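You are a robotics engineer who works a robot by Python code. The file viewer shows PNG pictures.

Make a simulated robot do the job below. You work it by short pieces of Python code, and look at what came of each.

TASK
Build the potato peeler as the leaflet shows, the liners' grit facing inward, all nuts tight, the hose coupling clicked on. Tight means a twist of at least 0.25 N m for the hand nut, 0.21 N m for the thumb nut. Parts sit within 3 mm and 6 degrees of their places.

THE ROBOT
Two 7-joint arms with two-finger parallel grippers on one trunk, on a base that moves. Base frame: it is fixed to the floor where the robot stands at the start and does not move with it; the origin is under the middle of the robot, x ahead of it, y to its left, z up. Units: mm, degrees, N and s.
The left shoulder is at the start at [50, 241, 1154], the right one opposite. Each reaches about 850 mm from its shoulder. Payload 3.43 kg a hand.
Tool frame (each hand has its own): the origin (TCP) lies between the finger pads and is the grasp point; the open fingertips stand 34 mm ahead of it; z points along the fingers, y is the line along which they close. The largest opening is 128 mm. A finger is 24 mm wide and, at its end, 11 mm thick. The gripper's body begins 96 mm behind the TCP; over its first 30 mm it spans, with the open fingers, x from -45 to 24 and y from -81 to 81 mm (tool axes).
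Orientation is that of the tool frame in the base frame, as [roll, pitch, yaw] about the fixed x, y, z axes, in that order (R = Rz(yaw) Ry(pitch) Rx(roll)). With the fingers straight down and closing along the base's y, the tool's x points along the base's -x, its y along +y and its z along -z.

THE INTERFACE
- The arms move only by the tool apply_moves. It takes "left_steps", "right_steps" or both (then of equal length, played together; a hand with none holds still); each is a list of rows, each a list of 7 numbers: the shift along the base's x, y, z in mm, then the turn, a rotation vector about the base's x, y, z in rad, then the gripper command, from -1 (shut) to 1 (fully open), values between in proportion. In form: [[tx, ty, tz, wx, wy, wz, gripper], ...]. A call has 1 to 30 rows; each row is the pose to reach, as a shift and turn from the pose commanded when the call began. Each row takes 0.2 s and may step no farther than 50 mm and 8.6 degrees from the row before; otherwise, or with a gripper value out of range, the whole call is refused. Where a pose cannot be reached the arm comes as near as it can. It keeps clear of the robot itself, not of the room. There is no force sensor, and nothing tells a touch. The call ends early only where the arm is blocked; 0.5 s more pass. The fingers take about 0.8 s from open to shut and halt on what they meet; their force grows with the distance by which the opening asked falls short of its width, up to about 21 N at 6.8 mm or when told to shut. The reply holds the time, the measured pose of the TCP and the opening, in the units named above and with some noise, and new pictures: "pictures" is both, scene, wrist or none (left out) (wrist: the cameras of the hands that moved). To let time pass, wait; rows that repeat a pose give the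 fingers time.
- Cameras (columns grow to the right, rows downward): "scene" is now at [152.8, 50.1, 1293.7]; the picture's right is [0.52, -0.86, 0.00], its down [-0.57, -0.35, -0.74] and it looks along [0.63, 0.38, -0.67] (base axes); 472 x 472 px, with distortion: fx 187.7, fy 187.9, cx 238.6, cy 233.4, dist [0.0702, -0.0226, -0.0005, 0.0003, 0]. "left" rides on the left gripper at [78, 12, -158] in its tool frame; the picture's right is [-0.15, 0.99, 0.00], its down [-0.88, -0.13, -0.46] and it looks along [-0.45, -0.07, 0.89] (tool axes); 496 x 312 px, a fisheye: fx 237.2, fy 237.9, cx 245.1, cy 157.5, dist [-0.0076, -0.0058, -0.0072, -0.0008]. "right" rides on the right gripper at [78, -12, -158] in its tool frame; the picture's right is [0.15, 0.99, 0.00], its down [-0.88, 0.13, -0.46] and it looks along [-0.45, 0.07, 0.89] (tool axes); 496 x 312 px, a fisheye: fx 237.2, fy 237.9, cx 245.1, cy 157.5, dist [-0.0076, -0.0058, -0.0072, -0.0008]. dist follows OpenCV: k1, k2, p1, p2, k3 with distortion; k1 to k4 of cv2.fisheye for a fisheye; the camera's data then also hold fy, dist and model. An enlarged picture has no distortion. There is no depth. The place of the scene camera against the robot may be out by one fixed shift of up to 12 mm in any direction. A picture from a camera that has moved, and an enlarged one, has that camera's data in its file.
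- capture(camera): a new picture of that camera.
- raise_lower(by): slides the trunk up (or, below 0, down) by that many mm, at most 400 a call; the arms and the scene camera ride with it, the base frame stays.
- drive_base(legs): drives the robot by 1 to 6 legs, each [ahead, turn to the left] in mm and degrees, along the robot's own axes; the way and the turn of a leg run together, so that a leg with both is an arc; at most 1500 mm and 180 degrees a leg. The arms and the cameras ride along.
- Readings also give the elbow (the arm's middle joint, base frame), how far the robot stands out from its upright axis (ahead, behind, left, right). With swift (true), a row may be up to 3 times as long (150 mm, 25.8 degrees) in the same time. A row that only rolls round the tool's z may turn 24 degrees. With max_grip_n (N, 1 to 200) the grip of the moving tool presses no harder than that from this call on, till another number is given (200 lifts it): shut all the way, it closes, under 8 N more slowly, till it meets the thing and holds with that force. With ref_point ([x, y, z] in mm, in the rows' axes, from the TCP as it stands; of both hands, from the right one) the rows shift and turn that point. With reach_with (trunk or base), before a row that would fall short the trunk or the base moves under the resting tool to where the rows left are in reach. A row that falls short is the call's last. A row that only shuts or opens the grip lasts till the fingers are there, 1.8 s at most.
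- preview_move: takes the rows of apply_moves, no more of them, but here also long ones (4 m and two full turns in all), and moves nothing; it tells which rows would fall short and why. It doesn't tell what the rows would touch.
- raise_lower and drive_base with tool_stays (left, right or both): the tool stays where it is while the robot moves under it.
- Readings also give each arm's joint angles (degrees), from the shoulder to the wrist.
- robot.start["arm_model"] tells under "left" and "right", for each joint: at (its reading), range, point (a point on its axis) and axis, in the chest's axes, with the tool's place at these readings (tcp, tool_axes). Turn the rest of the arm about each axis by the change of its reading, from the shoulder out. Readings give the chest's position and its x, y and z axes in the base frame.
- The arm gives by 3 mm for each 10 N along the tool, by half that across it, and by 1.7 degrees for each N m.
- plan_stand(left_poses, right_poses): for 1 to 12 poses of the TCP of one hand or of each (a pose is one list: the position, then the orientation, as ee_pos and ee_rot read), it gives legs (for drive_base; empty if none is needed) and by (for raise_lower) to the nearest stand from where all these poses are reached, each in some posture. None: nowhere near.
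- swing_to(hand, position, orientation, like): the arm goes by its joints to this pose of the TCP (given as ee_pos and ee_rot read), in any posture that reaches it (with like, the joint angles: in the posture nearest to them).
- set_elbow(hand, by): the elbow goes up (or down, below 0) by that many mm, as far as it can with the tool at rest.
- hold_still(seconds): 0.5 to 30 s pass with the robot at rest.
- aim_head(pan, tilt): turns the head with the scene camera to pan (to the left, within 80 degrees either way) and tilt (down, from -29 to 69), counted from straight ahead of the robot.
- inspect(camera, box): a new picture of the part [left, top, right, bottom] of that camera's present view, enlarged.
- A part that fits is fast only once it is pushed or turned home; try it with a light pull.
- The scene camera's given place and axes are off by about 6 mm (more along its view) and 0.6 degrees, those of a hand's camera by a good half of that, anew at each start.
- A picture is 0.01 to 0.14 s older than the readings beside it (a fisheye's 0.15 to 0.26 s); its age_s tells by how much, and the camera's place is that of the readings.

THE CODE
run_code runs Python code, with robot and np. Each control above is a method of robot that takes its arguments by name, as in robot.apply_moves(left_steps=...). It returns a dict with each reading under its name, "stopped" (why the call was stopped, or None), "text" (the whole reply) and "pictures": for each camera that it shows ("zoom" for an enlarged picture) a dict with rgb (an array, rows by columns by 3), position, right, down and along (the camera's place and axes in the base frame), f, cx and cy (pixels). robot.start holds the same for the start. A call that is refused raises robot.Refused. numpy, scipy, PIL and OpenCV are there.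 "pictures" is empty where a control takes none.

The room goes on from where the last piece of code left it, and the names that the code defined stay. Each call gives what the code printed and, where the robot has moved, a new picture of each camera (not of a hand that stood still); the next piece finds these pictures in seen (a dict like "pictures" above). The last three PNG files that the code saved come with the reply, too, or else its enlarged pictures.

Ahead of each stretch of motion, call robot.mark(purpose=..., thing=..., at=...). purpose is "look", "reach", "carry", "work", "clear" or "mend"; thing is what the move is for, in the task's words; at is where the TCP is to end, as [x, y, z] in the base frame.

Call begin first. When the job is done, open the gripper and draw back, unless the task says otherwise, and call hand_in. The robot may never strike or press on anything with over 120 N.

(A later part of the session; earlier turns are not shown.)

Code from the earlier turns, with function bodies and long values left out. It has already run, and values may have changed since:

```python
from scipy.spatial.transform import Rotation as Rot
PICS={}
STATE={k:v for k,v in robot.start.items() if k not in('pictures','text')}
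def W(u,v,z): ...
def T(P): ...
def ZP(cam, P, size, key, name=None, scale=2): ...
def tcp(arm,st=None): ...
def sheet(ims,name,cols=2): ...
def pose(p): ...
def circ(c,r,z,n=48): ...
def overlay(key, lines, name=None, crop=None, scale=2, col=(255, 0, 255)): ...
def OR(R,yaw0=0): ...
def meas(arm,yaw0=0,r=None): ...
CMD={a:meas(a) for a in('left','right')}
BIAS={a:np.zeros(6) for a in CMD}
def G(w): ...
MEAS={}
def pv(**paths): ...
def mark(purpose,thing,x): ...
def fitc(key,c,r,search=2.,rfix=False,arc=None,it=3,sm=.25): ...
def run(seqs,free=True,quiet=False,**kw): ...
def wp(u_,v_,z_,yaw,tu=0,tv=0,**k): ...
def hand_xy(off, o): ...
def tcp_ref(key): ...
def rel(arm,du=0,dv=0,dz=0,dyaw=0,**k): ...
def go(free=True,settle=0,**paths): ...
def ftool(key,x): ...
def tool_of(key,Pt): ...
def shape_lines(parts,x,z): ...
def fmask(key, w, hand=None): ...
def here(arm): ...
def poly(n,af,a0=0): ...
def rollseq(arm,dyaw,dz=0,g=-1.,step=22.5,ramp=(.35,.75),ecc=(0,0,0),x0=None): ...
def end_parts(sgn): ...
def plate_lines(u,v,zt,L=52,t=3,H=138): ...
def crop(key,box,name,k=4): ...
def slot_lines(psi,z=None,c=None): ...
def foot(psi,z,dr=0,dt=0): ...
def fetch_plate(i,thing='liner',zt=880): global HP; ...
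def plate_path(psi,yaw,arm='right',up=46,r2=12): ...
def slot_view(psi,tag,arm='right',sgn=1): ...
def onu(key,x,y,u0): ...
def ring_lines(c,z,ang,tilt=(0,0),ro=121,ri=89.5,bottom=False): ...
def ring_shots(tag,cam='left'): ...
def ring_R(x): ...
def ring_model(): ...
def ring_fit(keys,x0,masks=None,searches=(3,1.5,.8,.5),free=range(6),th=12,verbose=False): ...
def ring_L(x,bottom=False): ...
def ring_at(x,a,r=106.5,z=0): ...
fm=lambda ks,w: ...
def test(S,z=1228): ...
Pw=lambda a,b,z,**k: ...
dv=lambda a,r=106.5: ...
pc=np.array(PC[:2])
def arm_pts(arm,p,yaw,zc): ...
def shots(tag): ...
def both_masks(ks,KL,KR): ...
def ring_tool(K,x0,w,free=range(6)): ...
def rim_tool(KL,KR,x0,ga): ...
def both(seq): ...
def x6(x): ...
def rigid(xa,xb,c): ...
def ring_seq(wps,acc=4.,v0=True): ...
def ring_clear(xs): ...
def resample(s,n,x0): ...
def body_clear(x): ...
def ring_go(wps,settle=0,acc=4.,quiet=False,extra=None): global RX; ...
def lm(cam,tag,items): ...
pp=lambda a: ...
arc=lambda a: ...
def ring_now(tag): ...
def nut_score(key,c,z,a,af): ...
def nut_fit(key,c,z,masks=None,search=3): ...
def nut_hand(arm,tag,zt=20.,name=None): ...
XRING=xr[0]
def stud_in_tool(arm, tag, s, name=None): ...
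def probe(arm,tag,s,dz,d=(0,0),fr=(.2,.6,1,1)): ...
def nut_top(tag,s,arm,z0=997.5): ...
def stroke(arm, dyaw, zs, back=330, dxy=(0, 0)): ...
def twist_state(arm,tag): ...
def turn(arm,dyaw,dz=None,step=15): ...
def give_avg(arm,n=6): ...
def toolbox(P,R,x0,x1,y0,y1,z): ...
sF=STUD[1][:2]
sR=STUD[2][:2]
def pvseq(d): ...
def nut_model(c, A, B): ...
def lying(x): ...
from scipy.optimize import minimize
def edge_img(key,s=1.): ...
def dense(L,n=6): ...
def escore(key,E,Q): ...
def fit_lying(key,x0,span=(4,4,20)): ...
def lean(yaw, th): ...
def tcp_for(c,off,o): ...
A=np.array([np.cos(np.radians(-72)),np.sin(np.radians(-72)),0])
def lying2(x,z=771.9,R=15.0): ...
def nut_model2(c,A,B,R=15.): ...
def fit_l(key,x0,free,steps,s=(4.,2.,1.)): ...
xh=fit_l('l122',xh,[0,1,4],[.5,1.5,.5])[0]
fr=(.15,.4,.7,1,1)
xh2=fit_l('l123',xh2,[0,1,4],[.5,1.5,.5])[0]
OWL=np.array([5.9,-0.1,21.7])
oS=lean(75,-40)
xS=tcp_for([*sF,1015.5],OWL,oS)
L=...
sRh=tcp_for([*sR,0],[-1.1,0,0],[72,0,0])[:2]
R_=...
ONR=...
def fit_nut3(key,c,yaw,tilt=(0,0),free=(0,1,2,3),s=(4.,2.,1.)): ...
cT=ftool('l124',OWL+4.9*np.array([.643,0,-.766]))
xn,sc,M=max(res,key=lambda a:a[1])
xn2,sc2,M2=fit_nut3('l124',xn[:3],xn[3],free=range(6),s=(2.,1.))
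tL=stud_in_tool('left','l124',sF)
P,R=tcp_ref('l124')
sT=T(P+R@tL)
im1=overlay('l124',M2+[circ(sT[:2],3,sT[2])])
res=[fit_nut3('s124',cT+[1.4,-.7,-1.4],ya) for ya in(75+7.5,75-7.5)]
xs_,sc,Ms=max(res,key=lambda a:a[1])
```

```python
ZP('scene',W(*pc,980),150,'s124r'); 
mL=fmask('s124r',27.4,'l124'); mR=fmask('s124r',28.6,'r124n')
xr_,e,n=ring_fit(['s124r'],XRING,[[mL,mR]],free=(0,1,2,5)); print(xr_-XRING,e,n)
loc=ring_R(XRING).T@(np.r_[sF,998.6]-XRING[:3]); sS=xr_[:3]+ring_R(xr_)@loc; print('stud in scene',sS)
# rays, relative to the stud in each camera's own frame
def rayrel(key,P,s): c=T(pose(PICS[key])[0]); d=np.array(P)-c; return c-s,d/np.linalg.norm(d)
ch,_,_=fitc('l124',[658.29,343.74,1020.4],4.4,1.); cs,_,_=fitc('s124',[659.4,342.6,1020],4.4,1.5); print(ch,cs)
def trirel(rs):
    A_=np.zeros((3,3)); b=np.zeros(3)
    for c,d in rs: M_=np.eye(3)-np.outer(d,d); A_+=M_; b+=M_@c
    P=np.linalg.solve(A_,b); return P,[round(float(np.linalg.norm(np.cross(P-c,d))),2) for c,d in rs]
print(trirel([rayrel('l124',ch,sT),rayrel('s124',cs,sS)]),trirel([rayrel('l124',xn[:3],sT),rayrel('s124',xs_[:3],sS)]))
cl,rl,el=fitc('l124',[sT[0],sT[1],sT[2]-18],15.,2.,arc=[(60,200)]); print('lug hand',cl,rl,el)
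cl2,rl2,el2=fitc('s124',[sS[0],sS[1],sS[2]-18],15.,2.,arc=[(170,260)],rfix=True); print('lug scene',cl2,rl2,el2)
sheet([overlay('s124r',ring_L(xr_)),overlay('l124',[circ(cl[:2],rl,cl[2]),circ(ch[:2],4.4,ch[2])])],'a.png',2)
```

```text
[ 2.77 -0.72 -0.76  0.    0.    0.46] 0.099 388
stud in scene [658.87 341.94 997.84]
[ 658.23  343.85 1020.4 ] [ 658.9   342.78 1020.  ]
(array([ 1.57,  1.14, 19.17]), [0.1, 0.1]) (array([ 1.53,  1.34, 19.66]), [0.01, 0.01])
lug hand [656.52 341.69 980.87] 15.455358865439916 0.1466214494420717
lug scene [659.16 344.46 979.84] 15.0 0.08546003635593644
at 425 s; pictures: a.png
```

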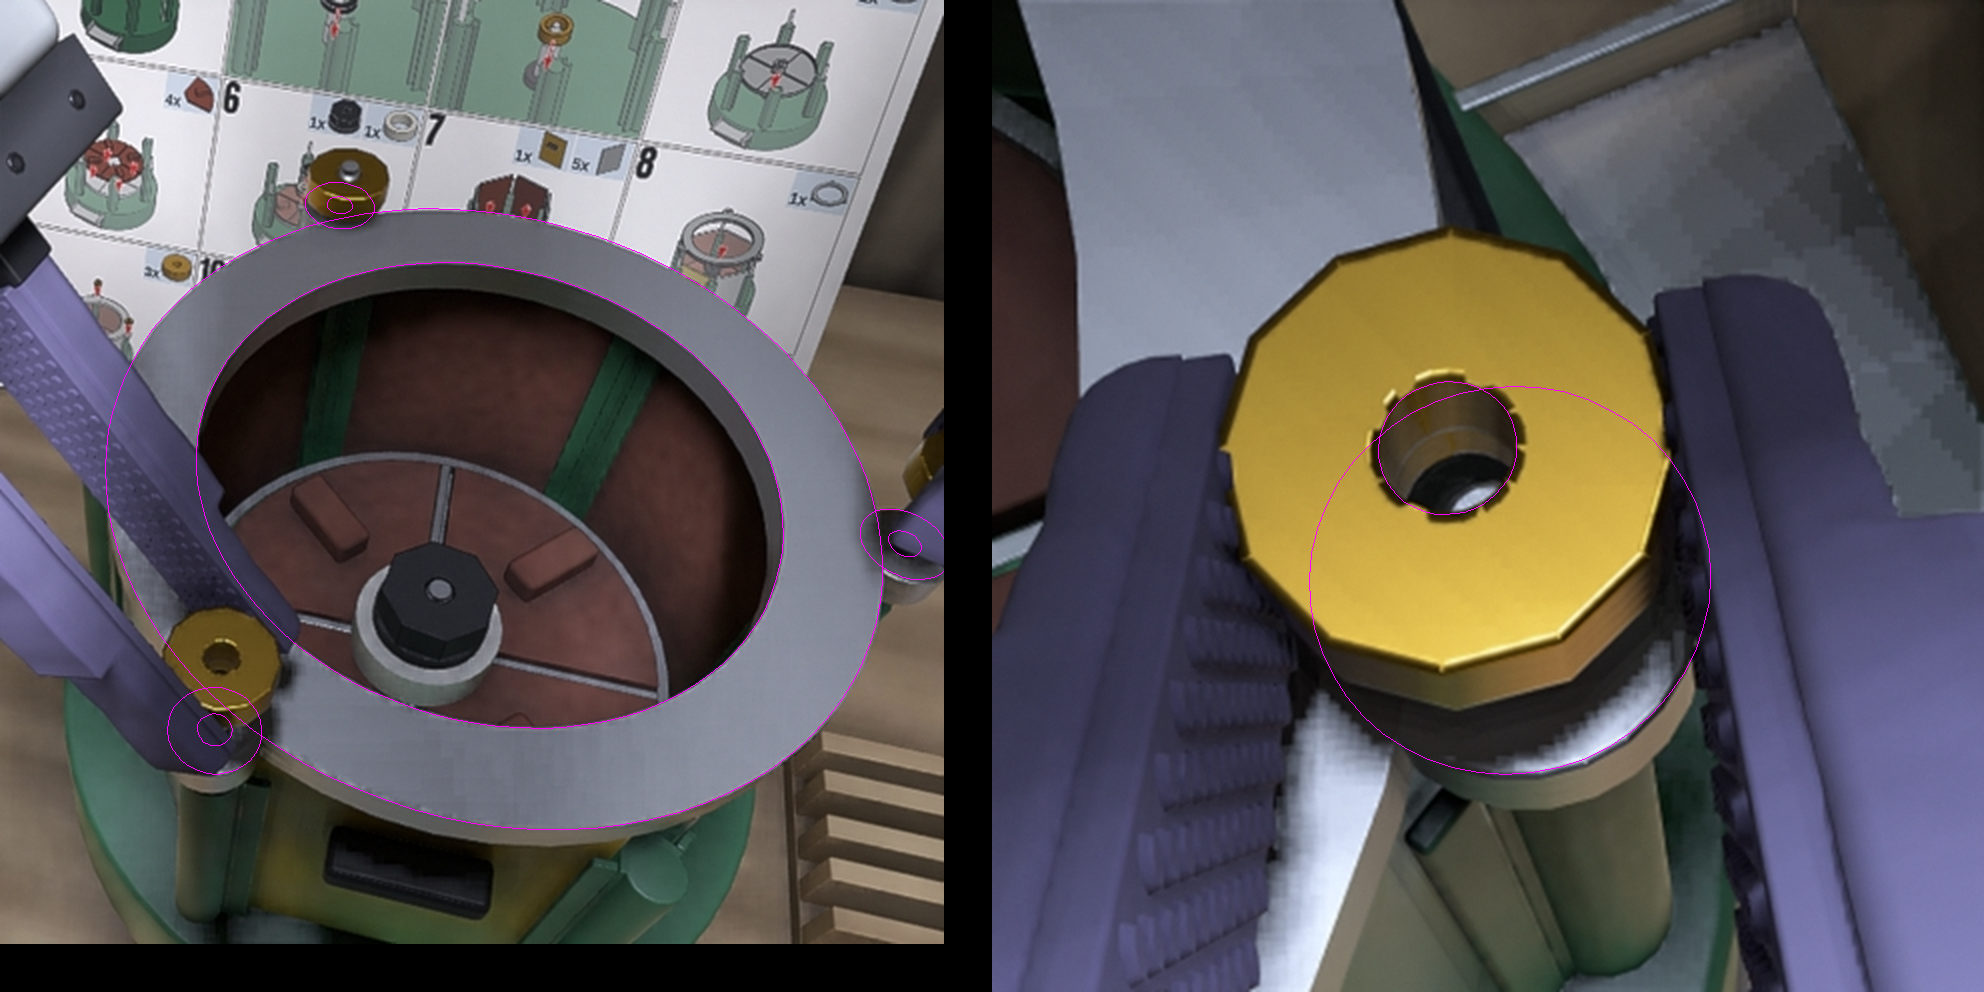

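```python
ONT=tool_of('l124',sT+[1.55,1.25,19.5]); print('left nut top in tool',ONT)
dR=hand_xy([1.87,-0.83,0],[72,0,0]); dL=np.array([-1.5,-1.3])
mark('carry','thumb nuts',here('left')[:3]+[0,0,-3])
fr=(.4,.8,1,1)
run({'left':[(CMD['left']+np.r_[dL*f,-3*f,0,0,0],-1.) for f in fr],'right':[(CMD['right']+np.r_[dR[:2]*f,-3*f,0,0,0],-1.) for f in fr]},free=False)
def chkL(tag):
    t=stud_in_tool('left',tag,sF); d=hand_xy(t-ONT,oS); print('  left: stud tip - nut top',d); return d
def chkR(tag):
    t=stud_in_tool('right',tag,sR); d=hand_xy(t-ONR,[here('right')[3],0,0]); print('  right: stud tip - nut top',d); return d
dl=chkL('l125'); dr=chkR('r125')
sheet([overlay('l125c',[]),overlay('r125c',[])],'a.png',2)
```

```text
left nut top in tool [ 8.27 -0.18 19.94]
t=425.9 left n=4 at [ 660.45  360.42 1025.21   75.05  -38.75   10.22] err [-0.    0.46  0.08  0.01 -0.08 -0.06] w 27.4 q [94, 36, -83, 118, 123, -66, 137] chest z 1150.5
t=425.9 right n=4 at [ 768.65  148.85 1036.25   71.82    0.22    0.14] err [ 0.81 -0.51 -1.04 -0.07  0.11  0.04] w 28.6 q [96, 62, -71, 127, -72, 108, -166] chest z 1150.5
ring [ 0.41 -1.01 -0.39  0.    0.    0.48] 0.123 427 stud tip in tool [-1.92 -0.39 33.54]
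  left: stud tip - nut top [ -0.04  -0.96 -16.96]
ring [ 1.27 -1.07  1.53  0.    0.    0.18] 0.074 205 stud tip in tool [-1.4  -0.41 36.77]
  right: stud tip - nut top [  0.43  -0.03 -16.27]
at 426 s; pictures: scene, right, a.png
```

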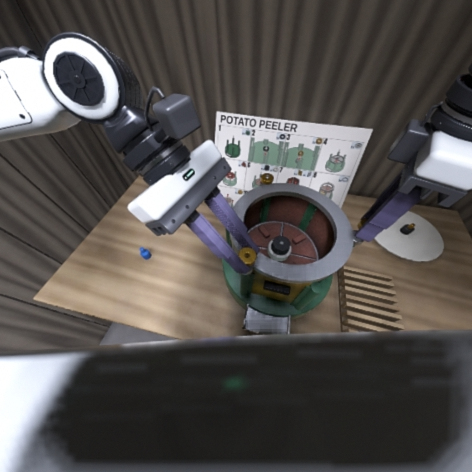

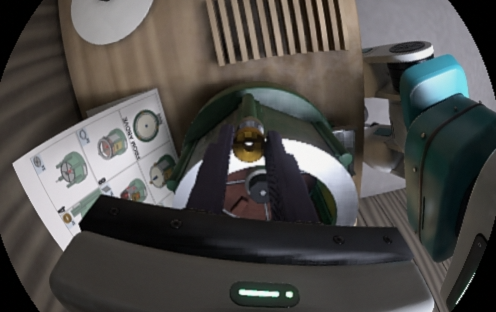

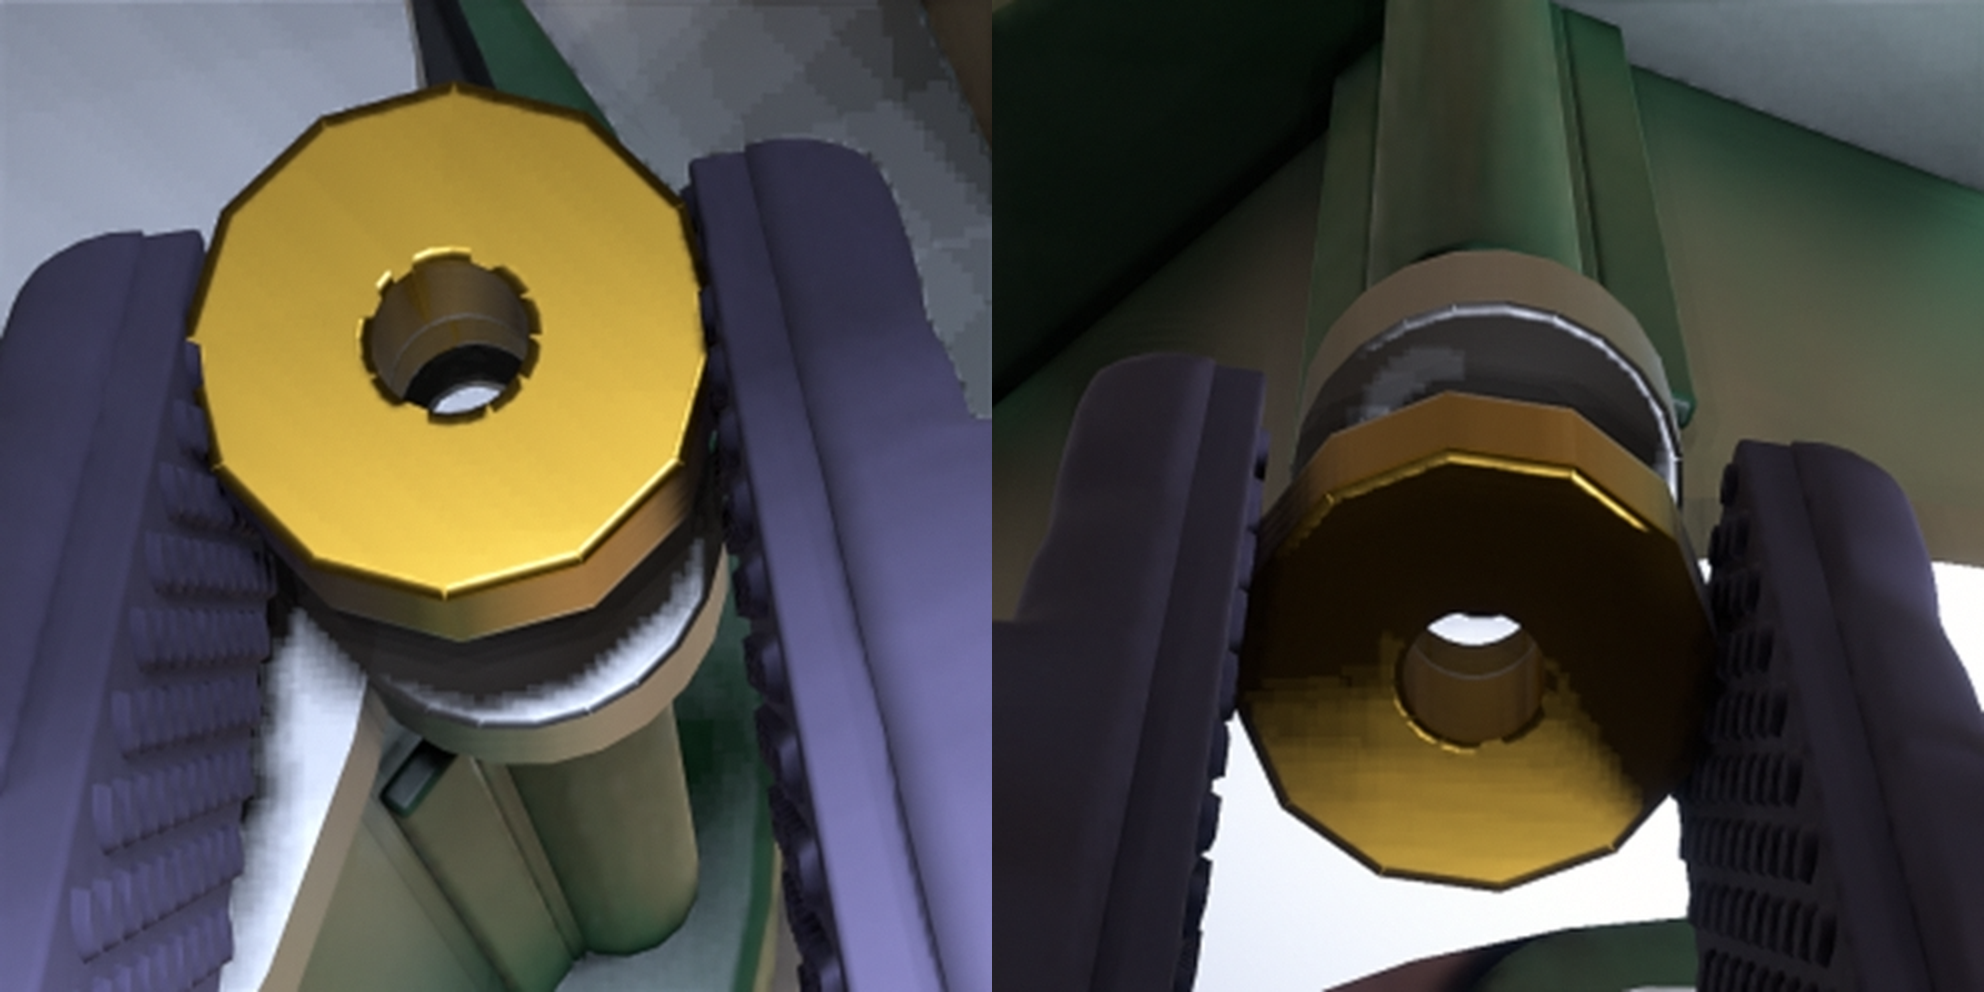

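```python
dL=np.array([0,-.7]); dR=np.array([.3,0])
mark('carry','thumb nuts',here('left')[:3]+[0,0,-9])
fr=(.08,.3,.6,.88,1,1)
run({'left':[(CMD['left']+np.r_[dL*min(1,4*f),-9*f,0,0,0],-1.) for f in fr],'right':[(CMD['right']+np.r_[dR*min(1,4*f),-10*f,0,0,0],-1.) for f in fr]},free=False)
dl=chkL('l126'); dr=chkR('r126')
sheet([overlay('l126c',[]),overlay('r126c',[])],'a.png',2)
```

```text
t=427.7 left n=6 at [ 660.59  360.07 1016.22   75.04  -38.71   10.17] err [ 0.13  0.81  0.09  0.   -0.04 -0.11] w 27.4 q [92, 36, -84, 118, 122, -65, 137] chest z 1150.4
t=427.7 right n=6 at [ 768.49  149.73 1027.2    71.91    0.18    0.36] err [ 0.35  0.37 -0.09  0.02  0.07  0.26] w 28.6 q [95, 62, -71, 128, -73, 106, -167] chest z 1150.4
ring [-0.12 -1.21  0.03  0.    0.    0.38] 0.099 404 stud tip in tool [ 3.6  -0.49 26.11]
  left: stud tip - nut top [ 0.19 -0.45 -7.73]
Traceback (most recent call last):
  File "code204", line 9, in chkR
    t=stud_in_tool('right',tag,sR); d=hand_xy(t-ONR,[here('right')[3],0,0]); print('  right: stud tip - nut top',d); return d
  File "code166", line 7, in stud_in_tool
    x,e,n=ring_fit(ks,XRING,[[fmask(k,w),nutmask] for k in ks],free=(0,1,2,5))
          ~~~~~~~~^^^^^^^^^^^^^^^^^^^^^^^^^^^^^^^^^^^^^^^^^^^^^^^^^^^^^^^^^^^^
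  File "code123", line 29, in ring_fit
    sol=least_squares(f,x[free],loss='cauchy',f_scale=max(.08,s*.12)); x[free]=sol.x
  File "code123", line 28, in f
    z=x.copy(); z[free]=y; Qn=P@ring_R(z).T+z[:3]; return np.concatenate([w*((Qn-c)*n).sum(1) for c,n,w,k in D])
                                                          ~~~~~~~~~~~~~~^^^^^^^^^^^^^^^^^^^^^^^^^^^^^^^^^^^^^^^^
ValueError: need at least one array to concatenate
at 428 s; pictures: scene, right, left, 1735_zoom.png, 1737_zoom.png, 1739_zoom.png
```

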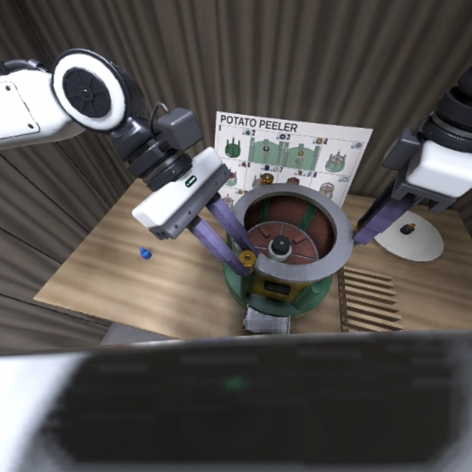

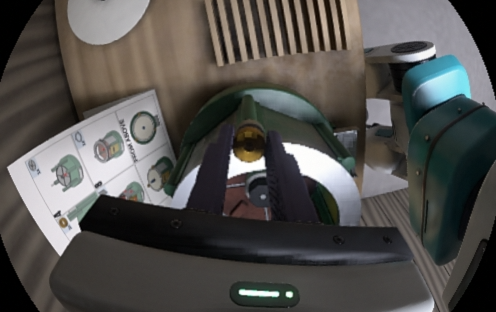

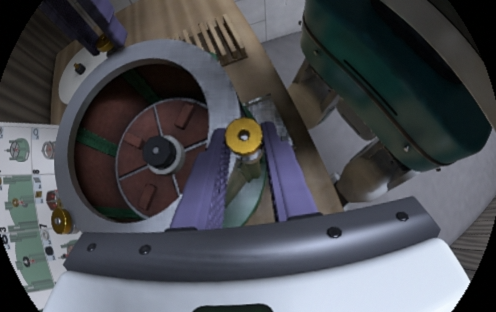

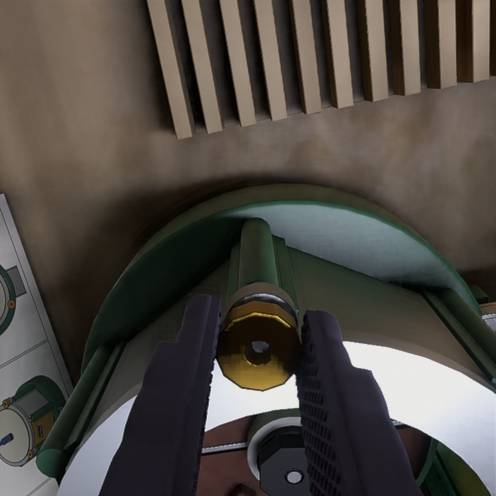

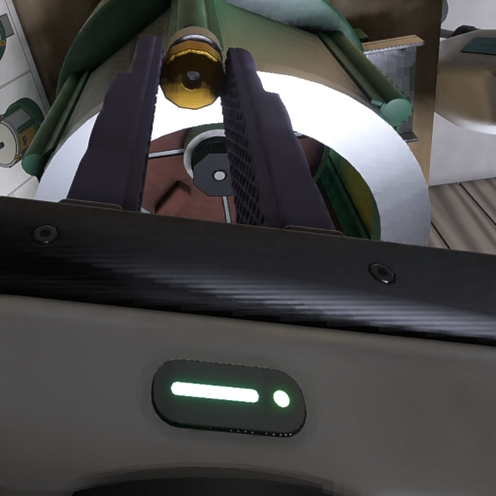

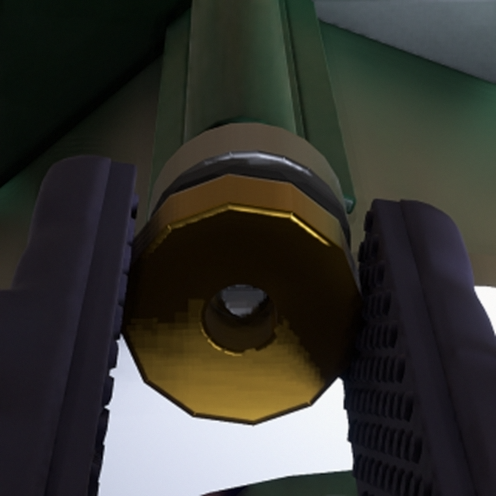

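```python
mark('carry','thumb nuts',here('left')[:3]+[0,0,-3])
dzR=1019.5-here('right')[2]
fr=(.15,.5,.85,1,1)
run({'left':[(CMD['left']+[0,-.3*f,-3*f,0,0,0],-1.) for f in fr],'right':[(CMD['right']+[0,0,dzR*f,0,0,0],-1.) for f in fr]},free=False)
dl=chkL('l127')
ONR=nut_hand('right','r127n',20.5)
try: dr=chkR('r127')
except Exception as e: print('fit failed',e)
ZP('left',W(*sR,992),40,'l127r')
sheet([overlay('l127c',[],scale=1),overlay('r127n',[],scale=1),overlay('l127r',[],scale=1)],'a.png',3)
```

```text
t=428.8 left n=5 at [ 660.38  360.75 1015.52   75.    -38.96   10.03] err [-0.08  1.79  2.39 -0.04 -0.29 -0.25] w 27.4 q [92, 36, -84, 119, 122, -65, 136] chest z 1151.0
t=428.8 right n=5 at [ 768.1   150.46 1020.2    71.91    0.21    0.34] err [-0.03  1.1   0.7   0.02  0.1   0.24] w 28.6 q [94, 63, -72, 128, -74, 106, -167] chest z 1151.0
ring [-0.23  0.12 -0.51  0.    0.    0.45] 0.09 407 stud tip in tool [ 3.88 -0.57 25.84]
  left: stud tip - nut top [ 0.27 -0.51 -7.35]
nut in tool [-1.38  0.03 20.5 ] flat angle -0.6 af 28.2 0.06 hole [ 0.07 -0.31] 4.53
fit failed need at least one array to concatenate
at 429 s; pictures: scene, right, a.png
```

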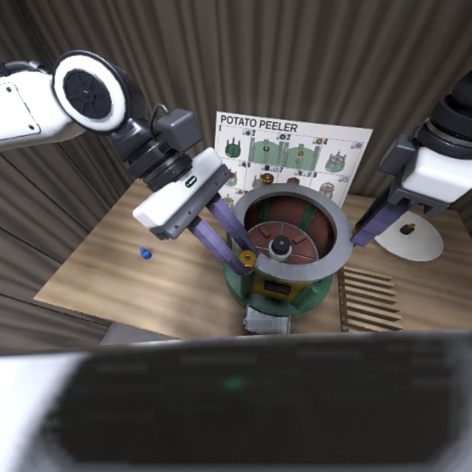

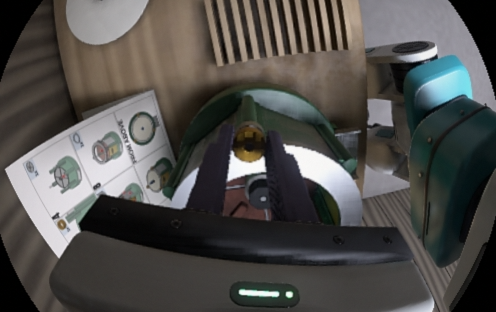

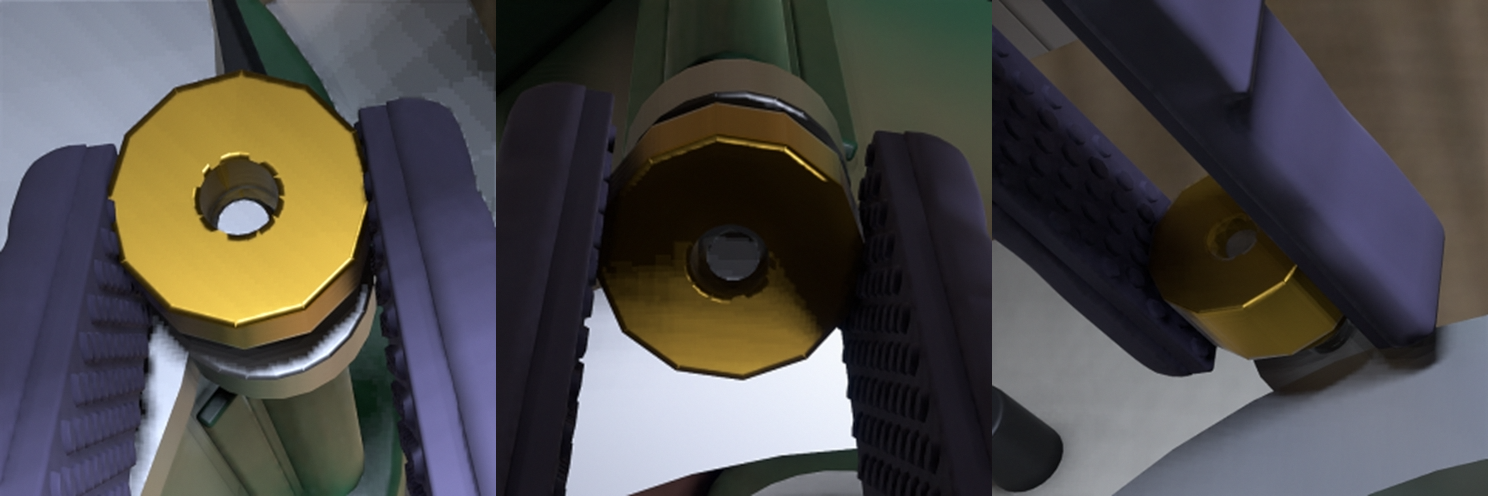

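```python
P,R=tcp_ref('l127c'); stL=T(P+R@ONT)+dl; print('stud in left frame',stL)
mark('carry','thumb nuts',[656.5,342.6,1019.8])
x0=CMD['left'].copy(); xa=x0+[0,0,2.8,0,0,0]
xe=np.array([656.5,342.5,1019.8,77,0,0])-BIAS['left']
fs=np.array([.04,.14,.29,.46,.63,.79,.92,.985,1,1])
sl=[(xa,-1.),(xa,G(40))]+[(xa+(xe-xa)*f+[0,0,3.5*np.sin(np.pi*f)**.7,0,0,0],G(40)) for f in fs]
xr=CMD['right']+[0,0,-1.6,0,0,0]
run({'left':sl[:2],'right':[(xr,-1.)]*2},free=False)
ZP('left',W(*sF,995),70,'l128r')
run({'left':sl[2:]},free=False)
print(STATE["left joints allow a turn about the tool's z of"])
P,R=tcp('left'); ZP('left',P+R@[0,0,20],64,'l128n'); ZP('scene',W(*sF,995),50,'s128')
sheet([overlay(k,[],scale=1) for k in('l128r','l128n','s128')],'a.png',3)
```

```text
stud in left frame [655.85 342.83 998.08]
t=430.1 left n=2 at [ 659.94  358.88 1016.27   75.07  -38.45   10.02] err [-0.51 -0.09  0.34  0.03  0.22 -0.26] w 39.4 q [93, 36, -84, 118, 122, -65, 137] chest z 1150.9
t=430.1 right n=2 at [ 767.32  150.47 1020.36   72.     -0.      0.35] err [-0.81  1.11  2.46  0.11 -0.11  0.25] w 28.2 q [94, 62, -72, 128, -74, 106, -167] chest z 1150.9
t=432.2 left n=10 at [ 655.81  342.44 1019.89   76.9     0.2    -0.05] err [-0.69 -0.06  0.09 -0.1   0.2  -0.05] w 39.4 q [116, 8, -92, 113, 115, -82, 163] chest z 1151.4
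[340.0, -40.0]
at 432 s; pictures: scene, left, a.png
```

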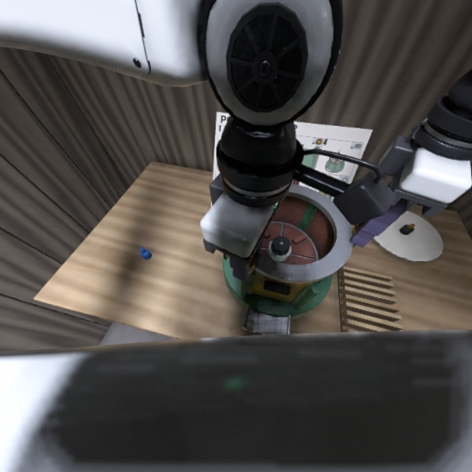

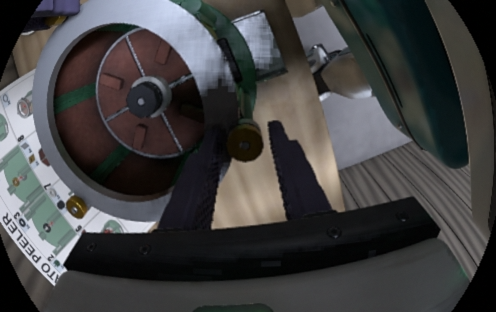

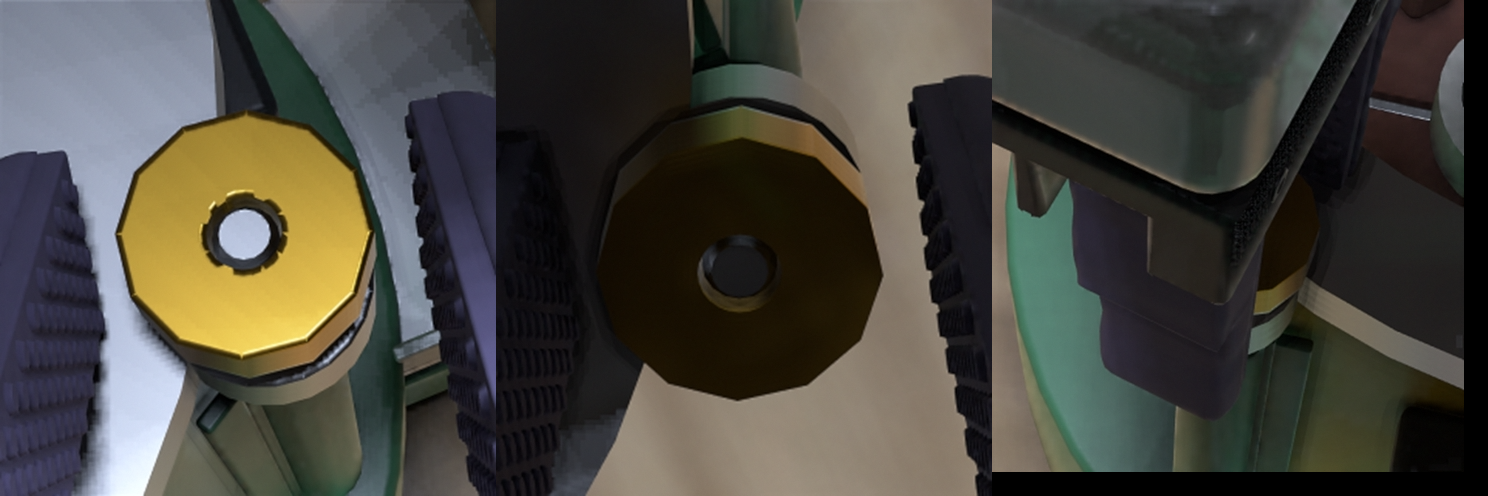

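```python
P,R=tcp_ref('l128n'); c=ftool('l128n',[0,0,20.3]); x,af,e,dh,rh=nut_fit('l128n',c,c[2],[fmask('l128n',39.4)]); o=tool_of('l128n',[x[0],x[1],c[2]]); print(o,x,af,e)
d=hand_xy([np.clip(o[0],-1.5,1.5),np.clip(o[1],-1.5,1.5),0],[77,0,0])
mark('work','thumb nuts',[656.5,342.6,1017])
xa=CMD['left']+[d[0]*.7,d[1]*.7,0,0,0,0]
run({'left':[(xa,-1.),(xa+[0,0,-2,0,0,0],-1.)]},free=False)
sl=rollseq('left',-328,-1.15,step=23.3); sr=rollseq('right',-328,-1.0,step=23.3,ecc=(-1.1,0,0))
run({'left':sl+sl[-1:],'right':sr+sr[-1:]},free=False)
def nutH(arm,tag):
    # nut top below the stud tip, from the hand camera: the offset of the tip's centre from the nut's centre
    P,R=tcp(arm); ZP(arm,P+R@[0,0,20],64,tag); c=ftool(tag,[0,0,20.5]); x,af,e,dh,rh=nut_fit(tag,c,c[2],[fmask(tag,STATE[arm+'_width'])]); o=tool_of(tag,[x[0],x[1],c[2]])
    ct,rt,et=fitc(tag,[x[0],x[1],c[2]],2.9,2.); ot=tool_of(tag,ct); yh=OR(tcp_ref(tag)[1],CMD[arm][3])[0]
    print(' ',arm,'nut',o,'flats in hand %.1f room %.1f'%((x[2]-yh+15)%30-15,x[2]%30),'tip above nut top %.1f'%(-(ot[0]-o[0])/.44),'r %.2f'%rt,'give %.2f'%(MEAS[arm][3]-here(arm)[3]),'w',STATE[arm+'_width'],'z',round(MEAS[arm][2],1))
    return overlay(tag,shape_lines(poly(12,af),x,c[2])+[circ(ct[:2],rt,c[2])],scale=1)
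sheet([nutH('left','l129'),nutH('right','r129')],'a.png',2)
```

```text
[-1.02 -0.24 20.3 ] [656.79 344.09  22.77] 29.0 0.07
t=434.3 left n=2 at [ 656.55  343.6  1019.36   76.82   -0.17    0.02] err [-0.28  0.44  1.56 -0.18 -0.17  0.02] w 27.6 q [116, 8, -92, 113, 115, -82, 162] chest z 1151.5
t=437.9 left n=17 at [ 656.55  342.98 1018.18 -251.4     0.22    0.26] err [-0.28 -0.18  1.53 -0.4   0.22  0.26] w 27.5 q [96, 6, -75, 112, 102, -102, -159] chest z 1151.4
t=437.9 right n=17 at [ 768.01  150.36 1017.48 -256.36    0.32    0.31] err [-0.73  1.02  0.58 -0.25  0.21  0.21] w 27.5 q [112, 64, -92, 128, -72, 97, 159] chest z 1151.4
  left nut [-0.41 -0.05 20.5 ] flats in hand 8.0 room 26.6 tip above nut top 0.1 r 3.29 give -0.40 w 27.5 z 1018.2
  right nut [-1.48  0.08 20.51] flats in hand -7.3 room 6.4 tip above nut top 0.3 r 3.02 give -0.25 w 27.5 z 1017.5
at 438 s; pictures: scene, right, left, a.png
```

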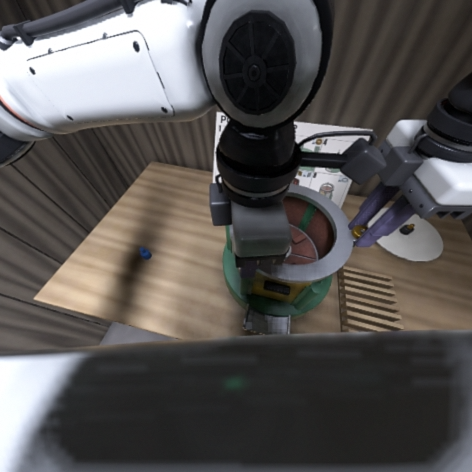

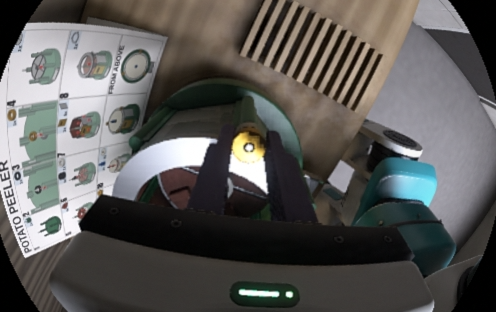

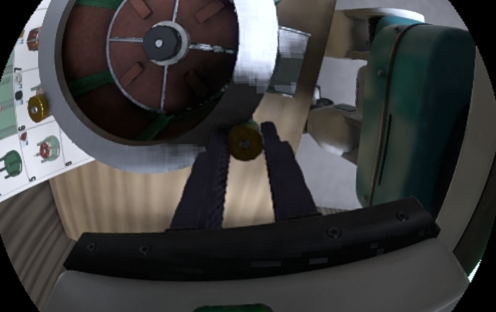

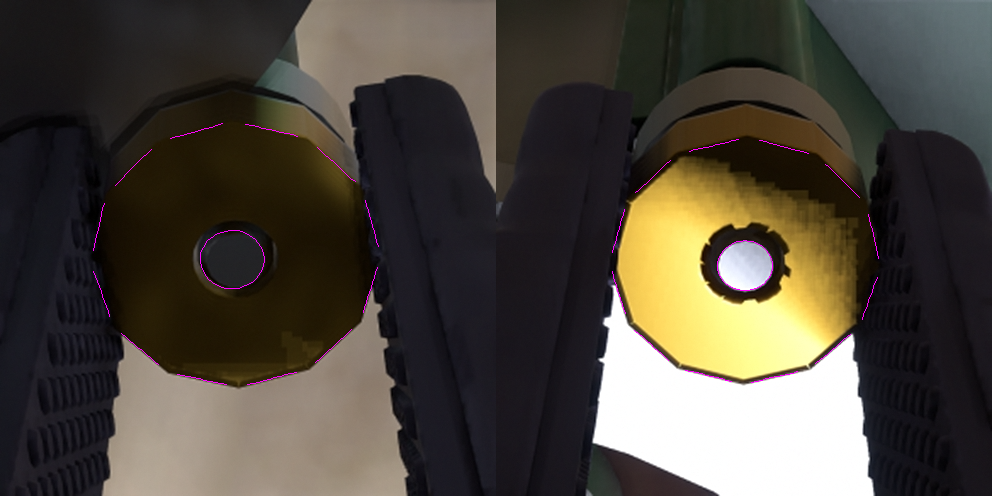

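```python
def stroke2(dyaw,zs,back=315,pitch=1.25,dxy=None,**kw):
    arms=list(zs); go_=G(37)
    run({a:[(CMD[a]+[0,0,(zs[a]-here(a)[2])*.0,0,0,0],go_)] for a in arms},free=False,quiet=True)
    S={}
    for a in arms:
        s=rollseq(a,back,0,g=go_,step=23.3); n=len(s); d=np.r_[(dxy or {}).get(a,(0,0)),zs[a]-here(a)[2],0,0,0]
        S[a]=[(x+d*min(1,(i+1)/3),g) for i,(x,g) in enumerate(s)]
    run(S,free=False,quiet=True)
    run({a:[(CMD[a].copy(),-1.)] for a in arms},free=False,quiet=True,**kw); print('grip',{a:(STATE[a+'_width'],round(MEAS[a][2],1)) for a in arms})
    run({a:rollseq(a,dyaw,dyaw/360*pitch,step=23.3) for a in arms},free=False,quiet=True)
    print('  ->',{a:(np.round(MEAS[a]-here(a),2).tolist(),STATE[a+'_width'],round(MEAS[a][2],1)) for a in arms})
mark('work','thumb nuts',[656.5,342.6,1016.5])
e=hand_xy([-1.1,0,0],[here('right')[3],0,0]); print(here('right'),e)
stroke2(-315,{'left':1017.6,'right':1018.4},dxy={'right':(e[0]*.9-.3,e[1]*.9)})
sheet([nutH('left','l130'),nutH('right','r130')],'a.png',2)
stroke2(-315,{'left':1017.6,'right':1018.2})
sheet([nutH('left','l131'),nutH('right','r131')],'b.png',2)
```

```text
[ 768.74  149.34 1016.9  -256.11    0.11    0.1 ] [-0.26  1.07  0.  ]
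grip {'left': (27.7, np.float64(1018.3)), 'right': (27.7, np.float64(1017.0))}
  -> {'left': ([-0.21, 0.24, 1.33, -0.25, 0.32, 0.06], 27.7, np.float64(1017.8)), 'right': ([-0.65, 1.95, 0.05, 0.05, -0.12, 0.2], 27.7, np.float64(1017.4))}
  left nut [-0.17 -0.09 20.5 ] flats in hand -6.7 room 12.0 tip above nut top -0.5 r 4.00 give -0.25 w 27.7 z 1017.8
  right nut [ 0.5   0.02 20.5 ] flats in hand 8.1 room 22.1 tip above nut top 1.6 r 3.03 give 0.05 w 27.7 z 1017.4
grip {'left': (27.3, np.float64(1016.9)), 'right': (27.8, np.float64(1017.4))}
  -> {'left': ([0.05, 0.21, 0.71, -0.29, 0.15, 0.05], 27.3, np.float64(1017.2)), 'right': ([-0.74, 1.55, -0.59, 0.28, 0.01, -0.05], 27.8, np.float64(1016.5))}
  left nut [ 0.28 -0.05 20.5 ] flats in hand 7.7 room 26.4 tip above nut top 0.8 r 4.09 give -0.29 w 27.3 z 1017.2
  right nut [ 0.56 -0.02 20.5 ] flats in hand -7.1 room 7.1 tip above nut top 2.7 r 3.03 give 0.28 w 27.8 z 1016.5
at 458 s; pictures: scene, a.png, b.png
```

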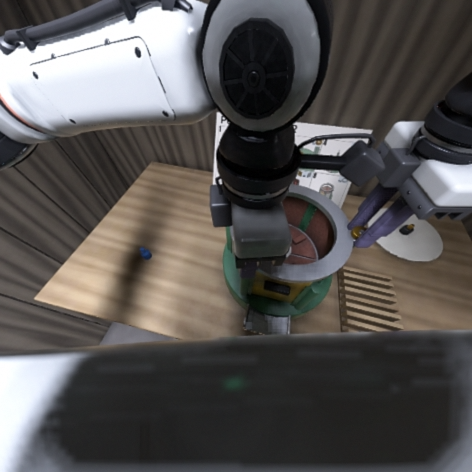

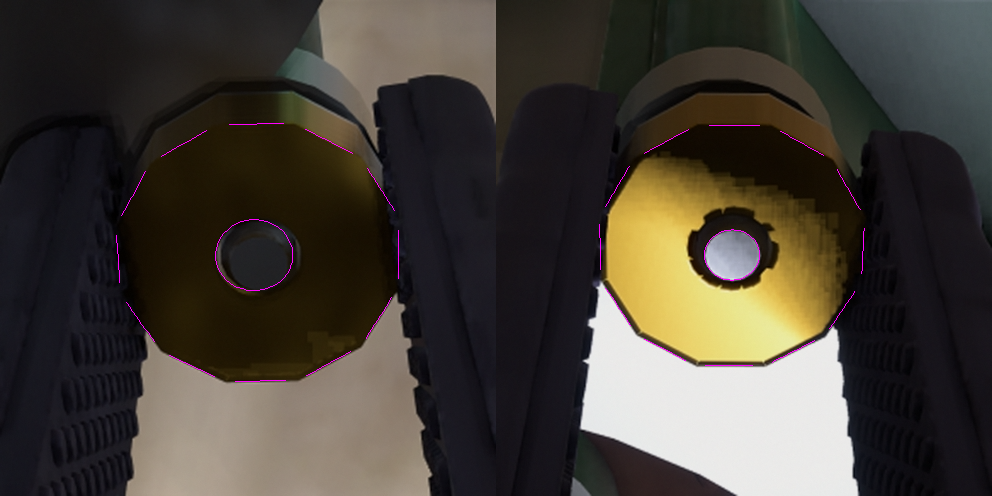

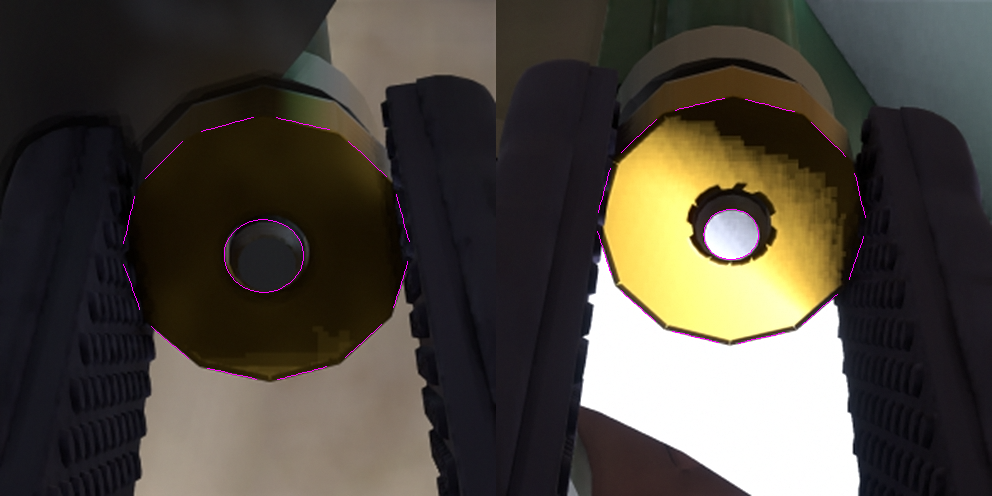

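```python
tag='l108'; c=ftool(tag,[0,0,20.5]); x,af,e,dh,rh=nut_fit(tag,c,c[2],[fmask(tag,27.3)]); o=tool_of(tag,[x[0],x[1],c[2]]); ct,rt,et=fitc(tag,[x[0],x[1],c[2]],2.9,2.); print('first nut: tip above top',-(tool_of(tag,ct)[0]-o[0])/.44,rt)
stroke2(-150,{'left':1017.3,'right':1018.3},max_grip_n=200)
sheet([nutH('left','l132'),nutH('right','r132')],'a.png',2)
```

```text
first nut: tip above top 3.442699116545834 3.008699145180687
grip {'left': (27.2, np.float64(1017.8)), 'right': (27.1, np.float64(1018.3))}
  -> {'left': ([-0.67, -0.71, 0.04, 0.06, -0.24, 0.01], 27.4, np.float64(1016.8)), 'right': ([-0.54, -0.6, -1.14, 0.46, 0.11, -0.14], 28.8, np.float64(1016.6))}
  left nut [ 0.52 -0.08 20.5 ] flats in hand -7.2 room 26.8 tip above nut top 1.4 r 3.89 give 0.06 w 27.4 z 1016.8
  right nut [ 0.59 -0.29 20.5 ] flats in hand -13.3 room 16.1 tip above nut top 2.6 r 3.01 give 0.46 w 28.8 z 1016.6
at 465 s; pictures: scene, right, left, a.png
```

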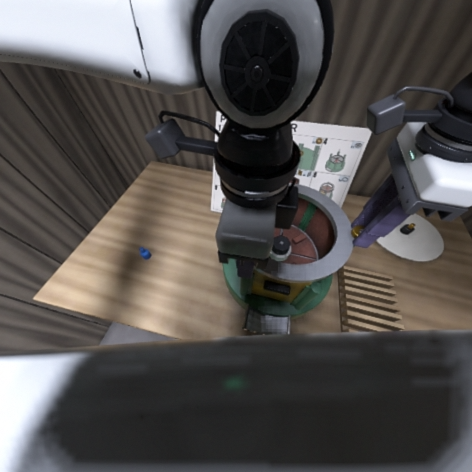

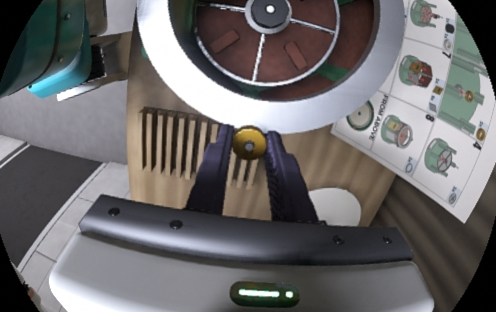

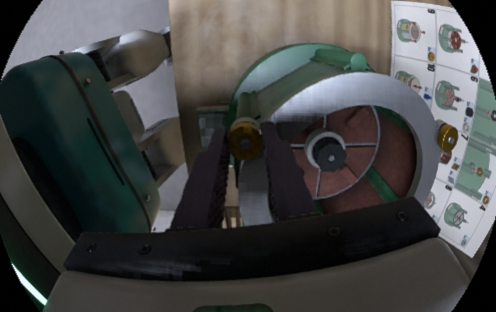

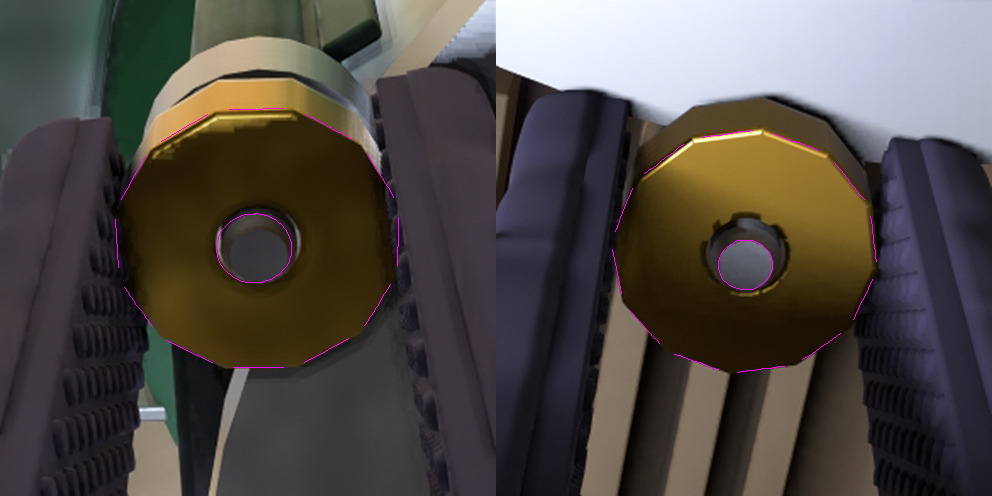

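```python
turn('left',-12,0.1,step=6)
im=nutH('left','l133')
print(STATE['right_width'],meas('right',CMD['right'][3])-here('right'))
ZP('right',tcp('right')[0]+tcp('right')[1]@[0,0,20],50,'r133'); ZP('scene',W(*sR,992),30,'s133')
sheet([im,overlay('r133',[],scale=1),overlay('s133',[],scale=1)],'a.png',3)
```

```text
left nut [-0.05 -0.04 20.5 ] flats in hand -5.2 room 17.1 tip above nut top 3.2 r 3.18 give 0.36 w 27.4 z 1016.6
28.6 [-0.61 -0.57 -1.11  0.39  0.1  -0.09]
at 467 s; pictures: scene, left, a.png
```

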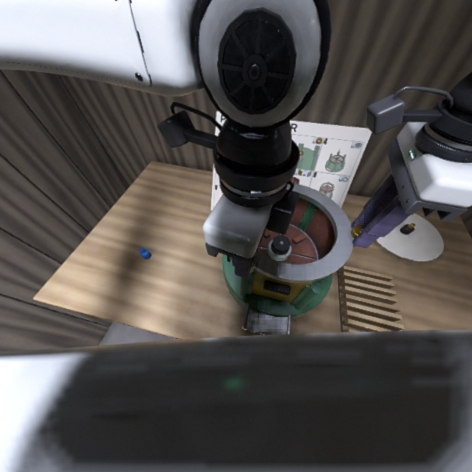

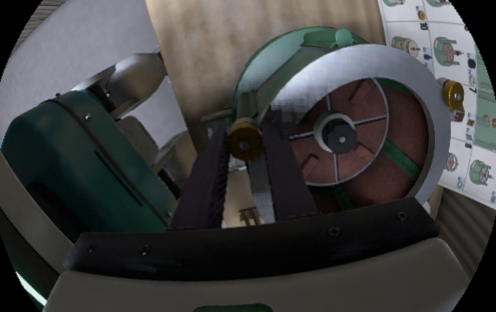

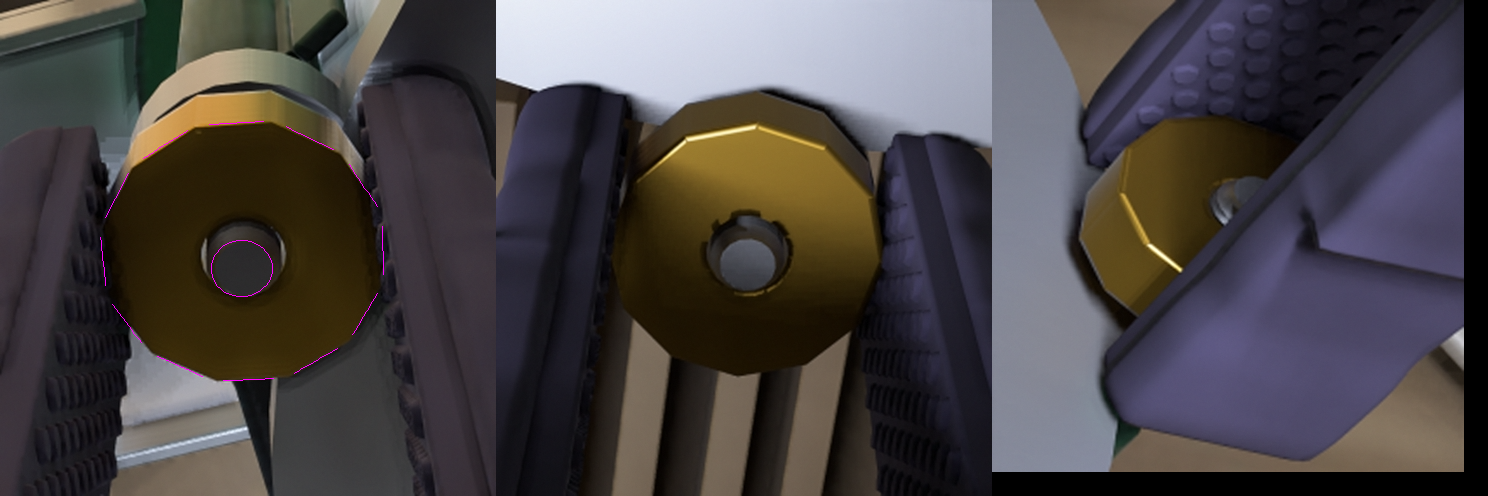

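```python
mark('clear','thumb nuts',here('left')[:3])
y0={a:meas(a,CMD[a][3])[3] for a in('left','right')}
ZP('left',W(*pc,980),200,'l134a'); ZP('right',W(*pc,980),200,'r134a')
run({a:[(CMD[a].copy(),G(42))]*2 for a in('left','right')},free=False)
for a in('left','right'): print(a,'spring-back deg',round(y0[a]-MEAS[a][3],2),'-> N m',round((y0[a]-MEAS[a][3])/1.7,2))
ZP('left',W(*pc,980),200,'l134b'); ZP('right',W(*pc,980),200,'r134b')
ims=[nutH('left','l134'),nutH('right','r134')]
sheet(ims,'a.png',2)
```

```text
t=467.5 left n=2 at [ 656.64  343.27 1017.59  -98.18   -0.32    0.1 ] err [-0.18  0.11  0.71 -0.18 -0.32  0.1 ] w 41.4 q [112, 8, -88, 113, 112, -86, -11] chest z 1151.3
t=467.5 right n=2 at [ 768.99  149.56 1016.95  -91.27    0.18    0.01] err [ 0.78 -0.74 -0.83 -0.16  0.07 -0.09] w 41.8 q [102, 64, -81, 129, -73, 102, -5] chest z 1151.3
left spring-back deg 0.55 -> N m 0.32
right spring-back deg 0.56 -> N m 0.33
  left nut [ 0.08 -0.29 20.5 ] flats in hand -2.9 room 18.9 tip above nut top 1.3 r 4.00 give -0.18 w 41.4 z 1017.6
  right nut [ 0.25 -1.39 20.5 ] flats in hand -9.4 room 19.4 tip above nut top 2.7 r 3.03 give -0.16 w 41.8 z 1016.9
at 468 s; pictures: scene, right, left, a.png
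```

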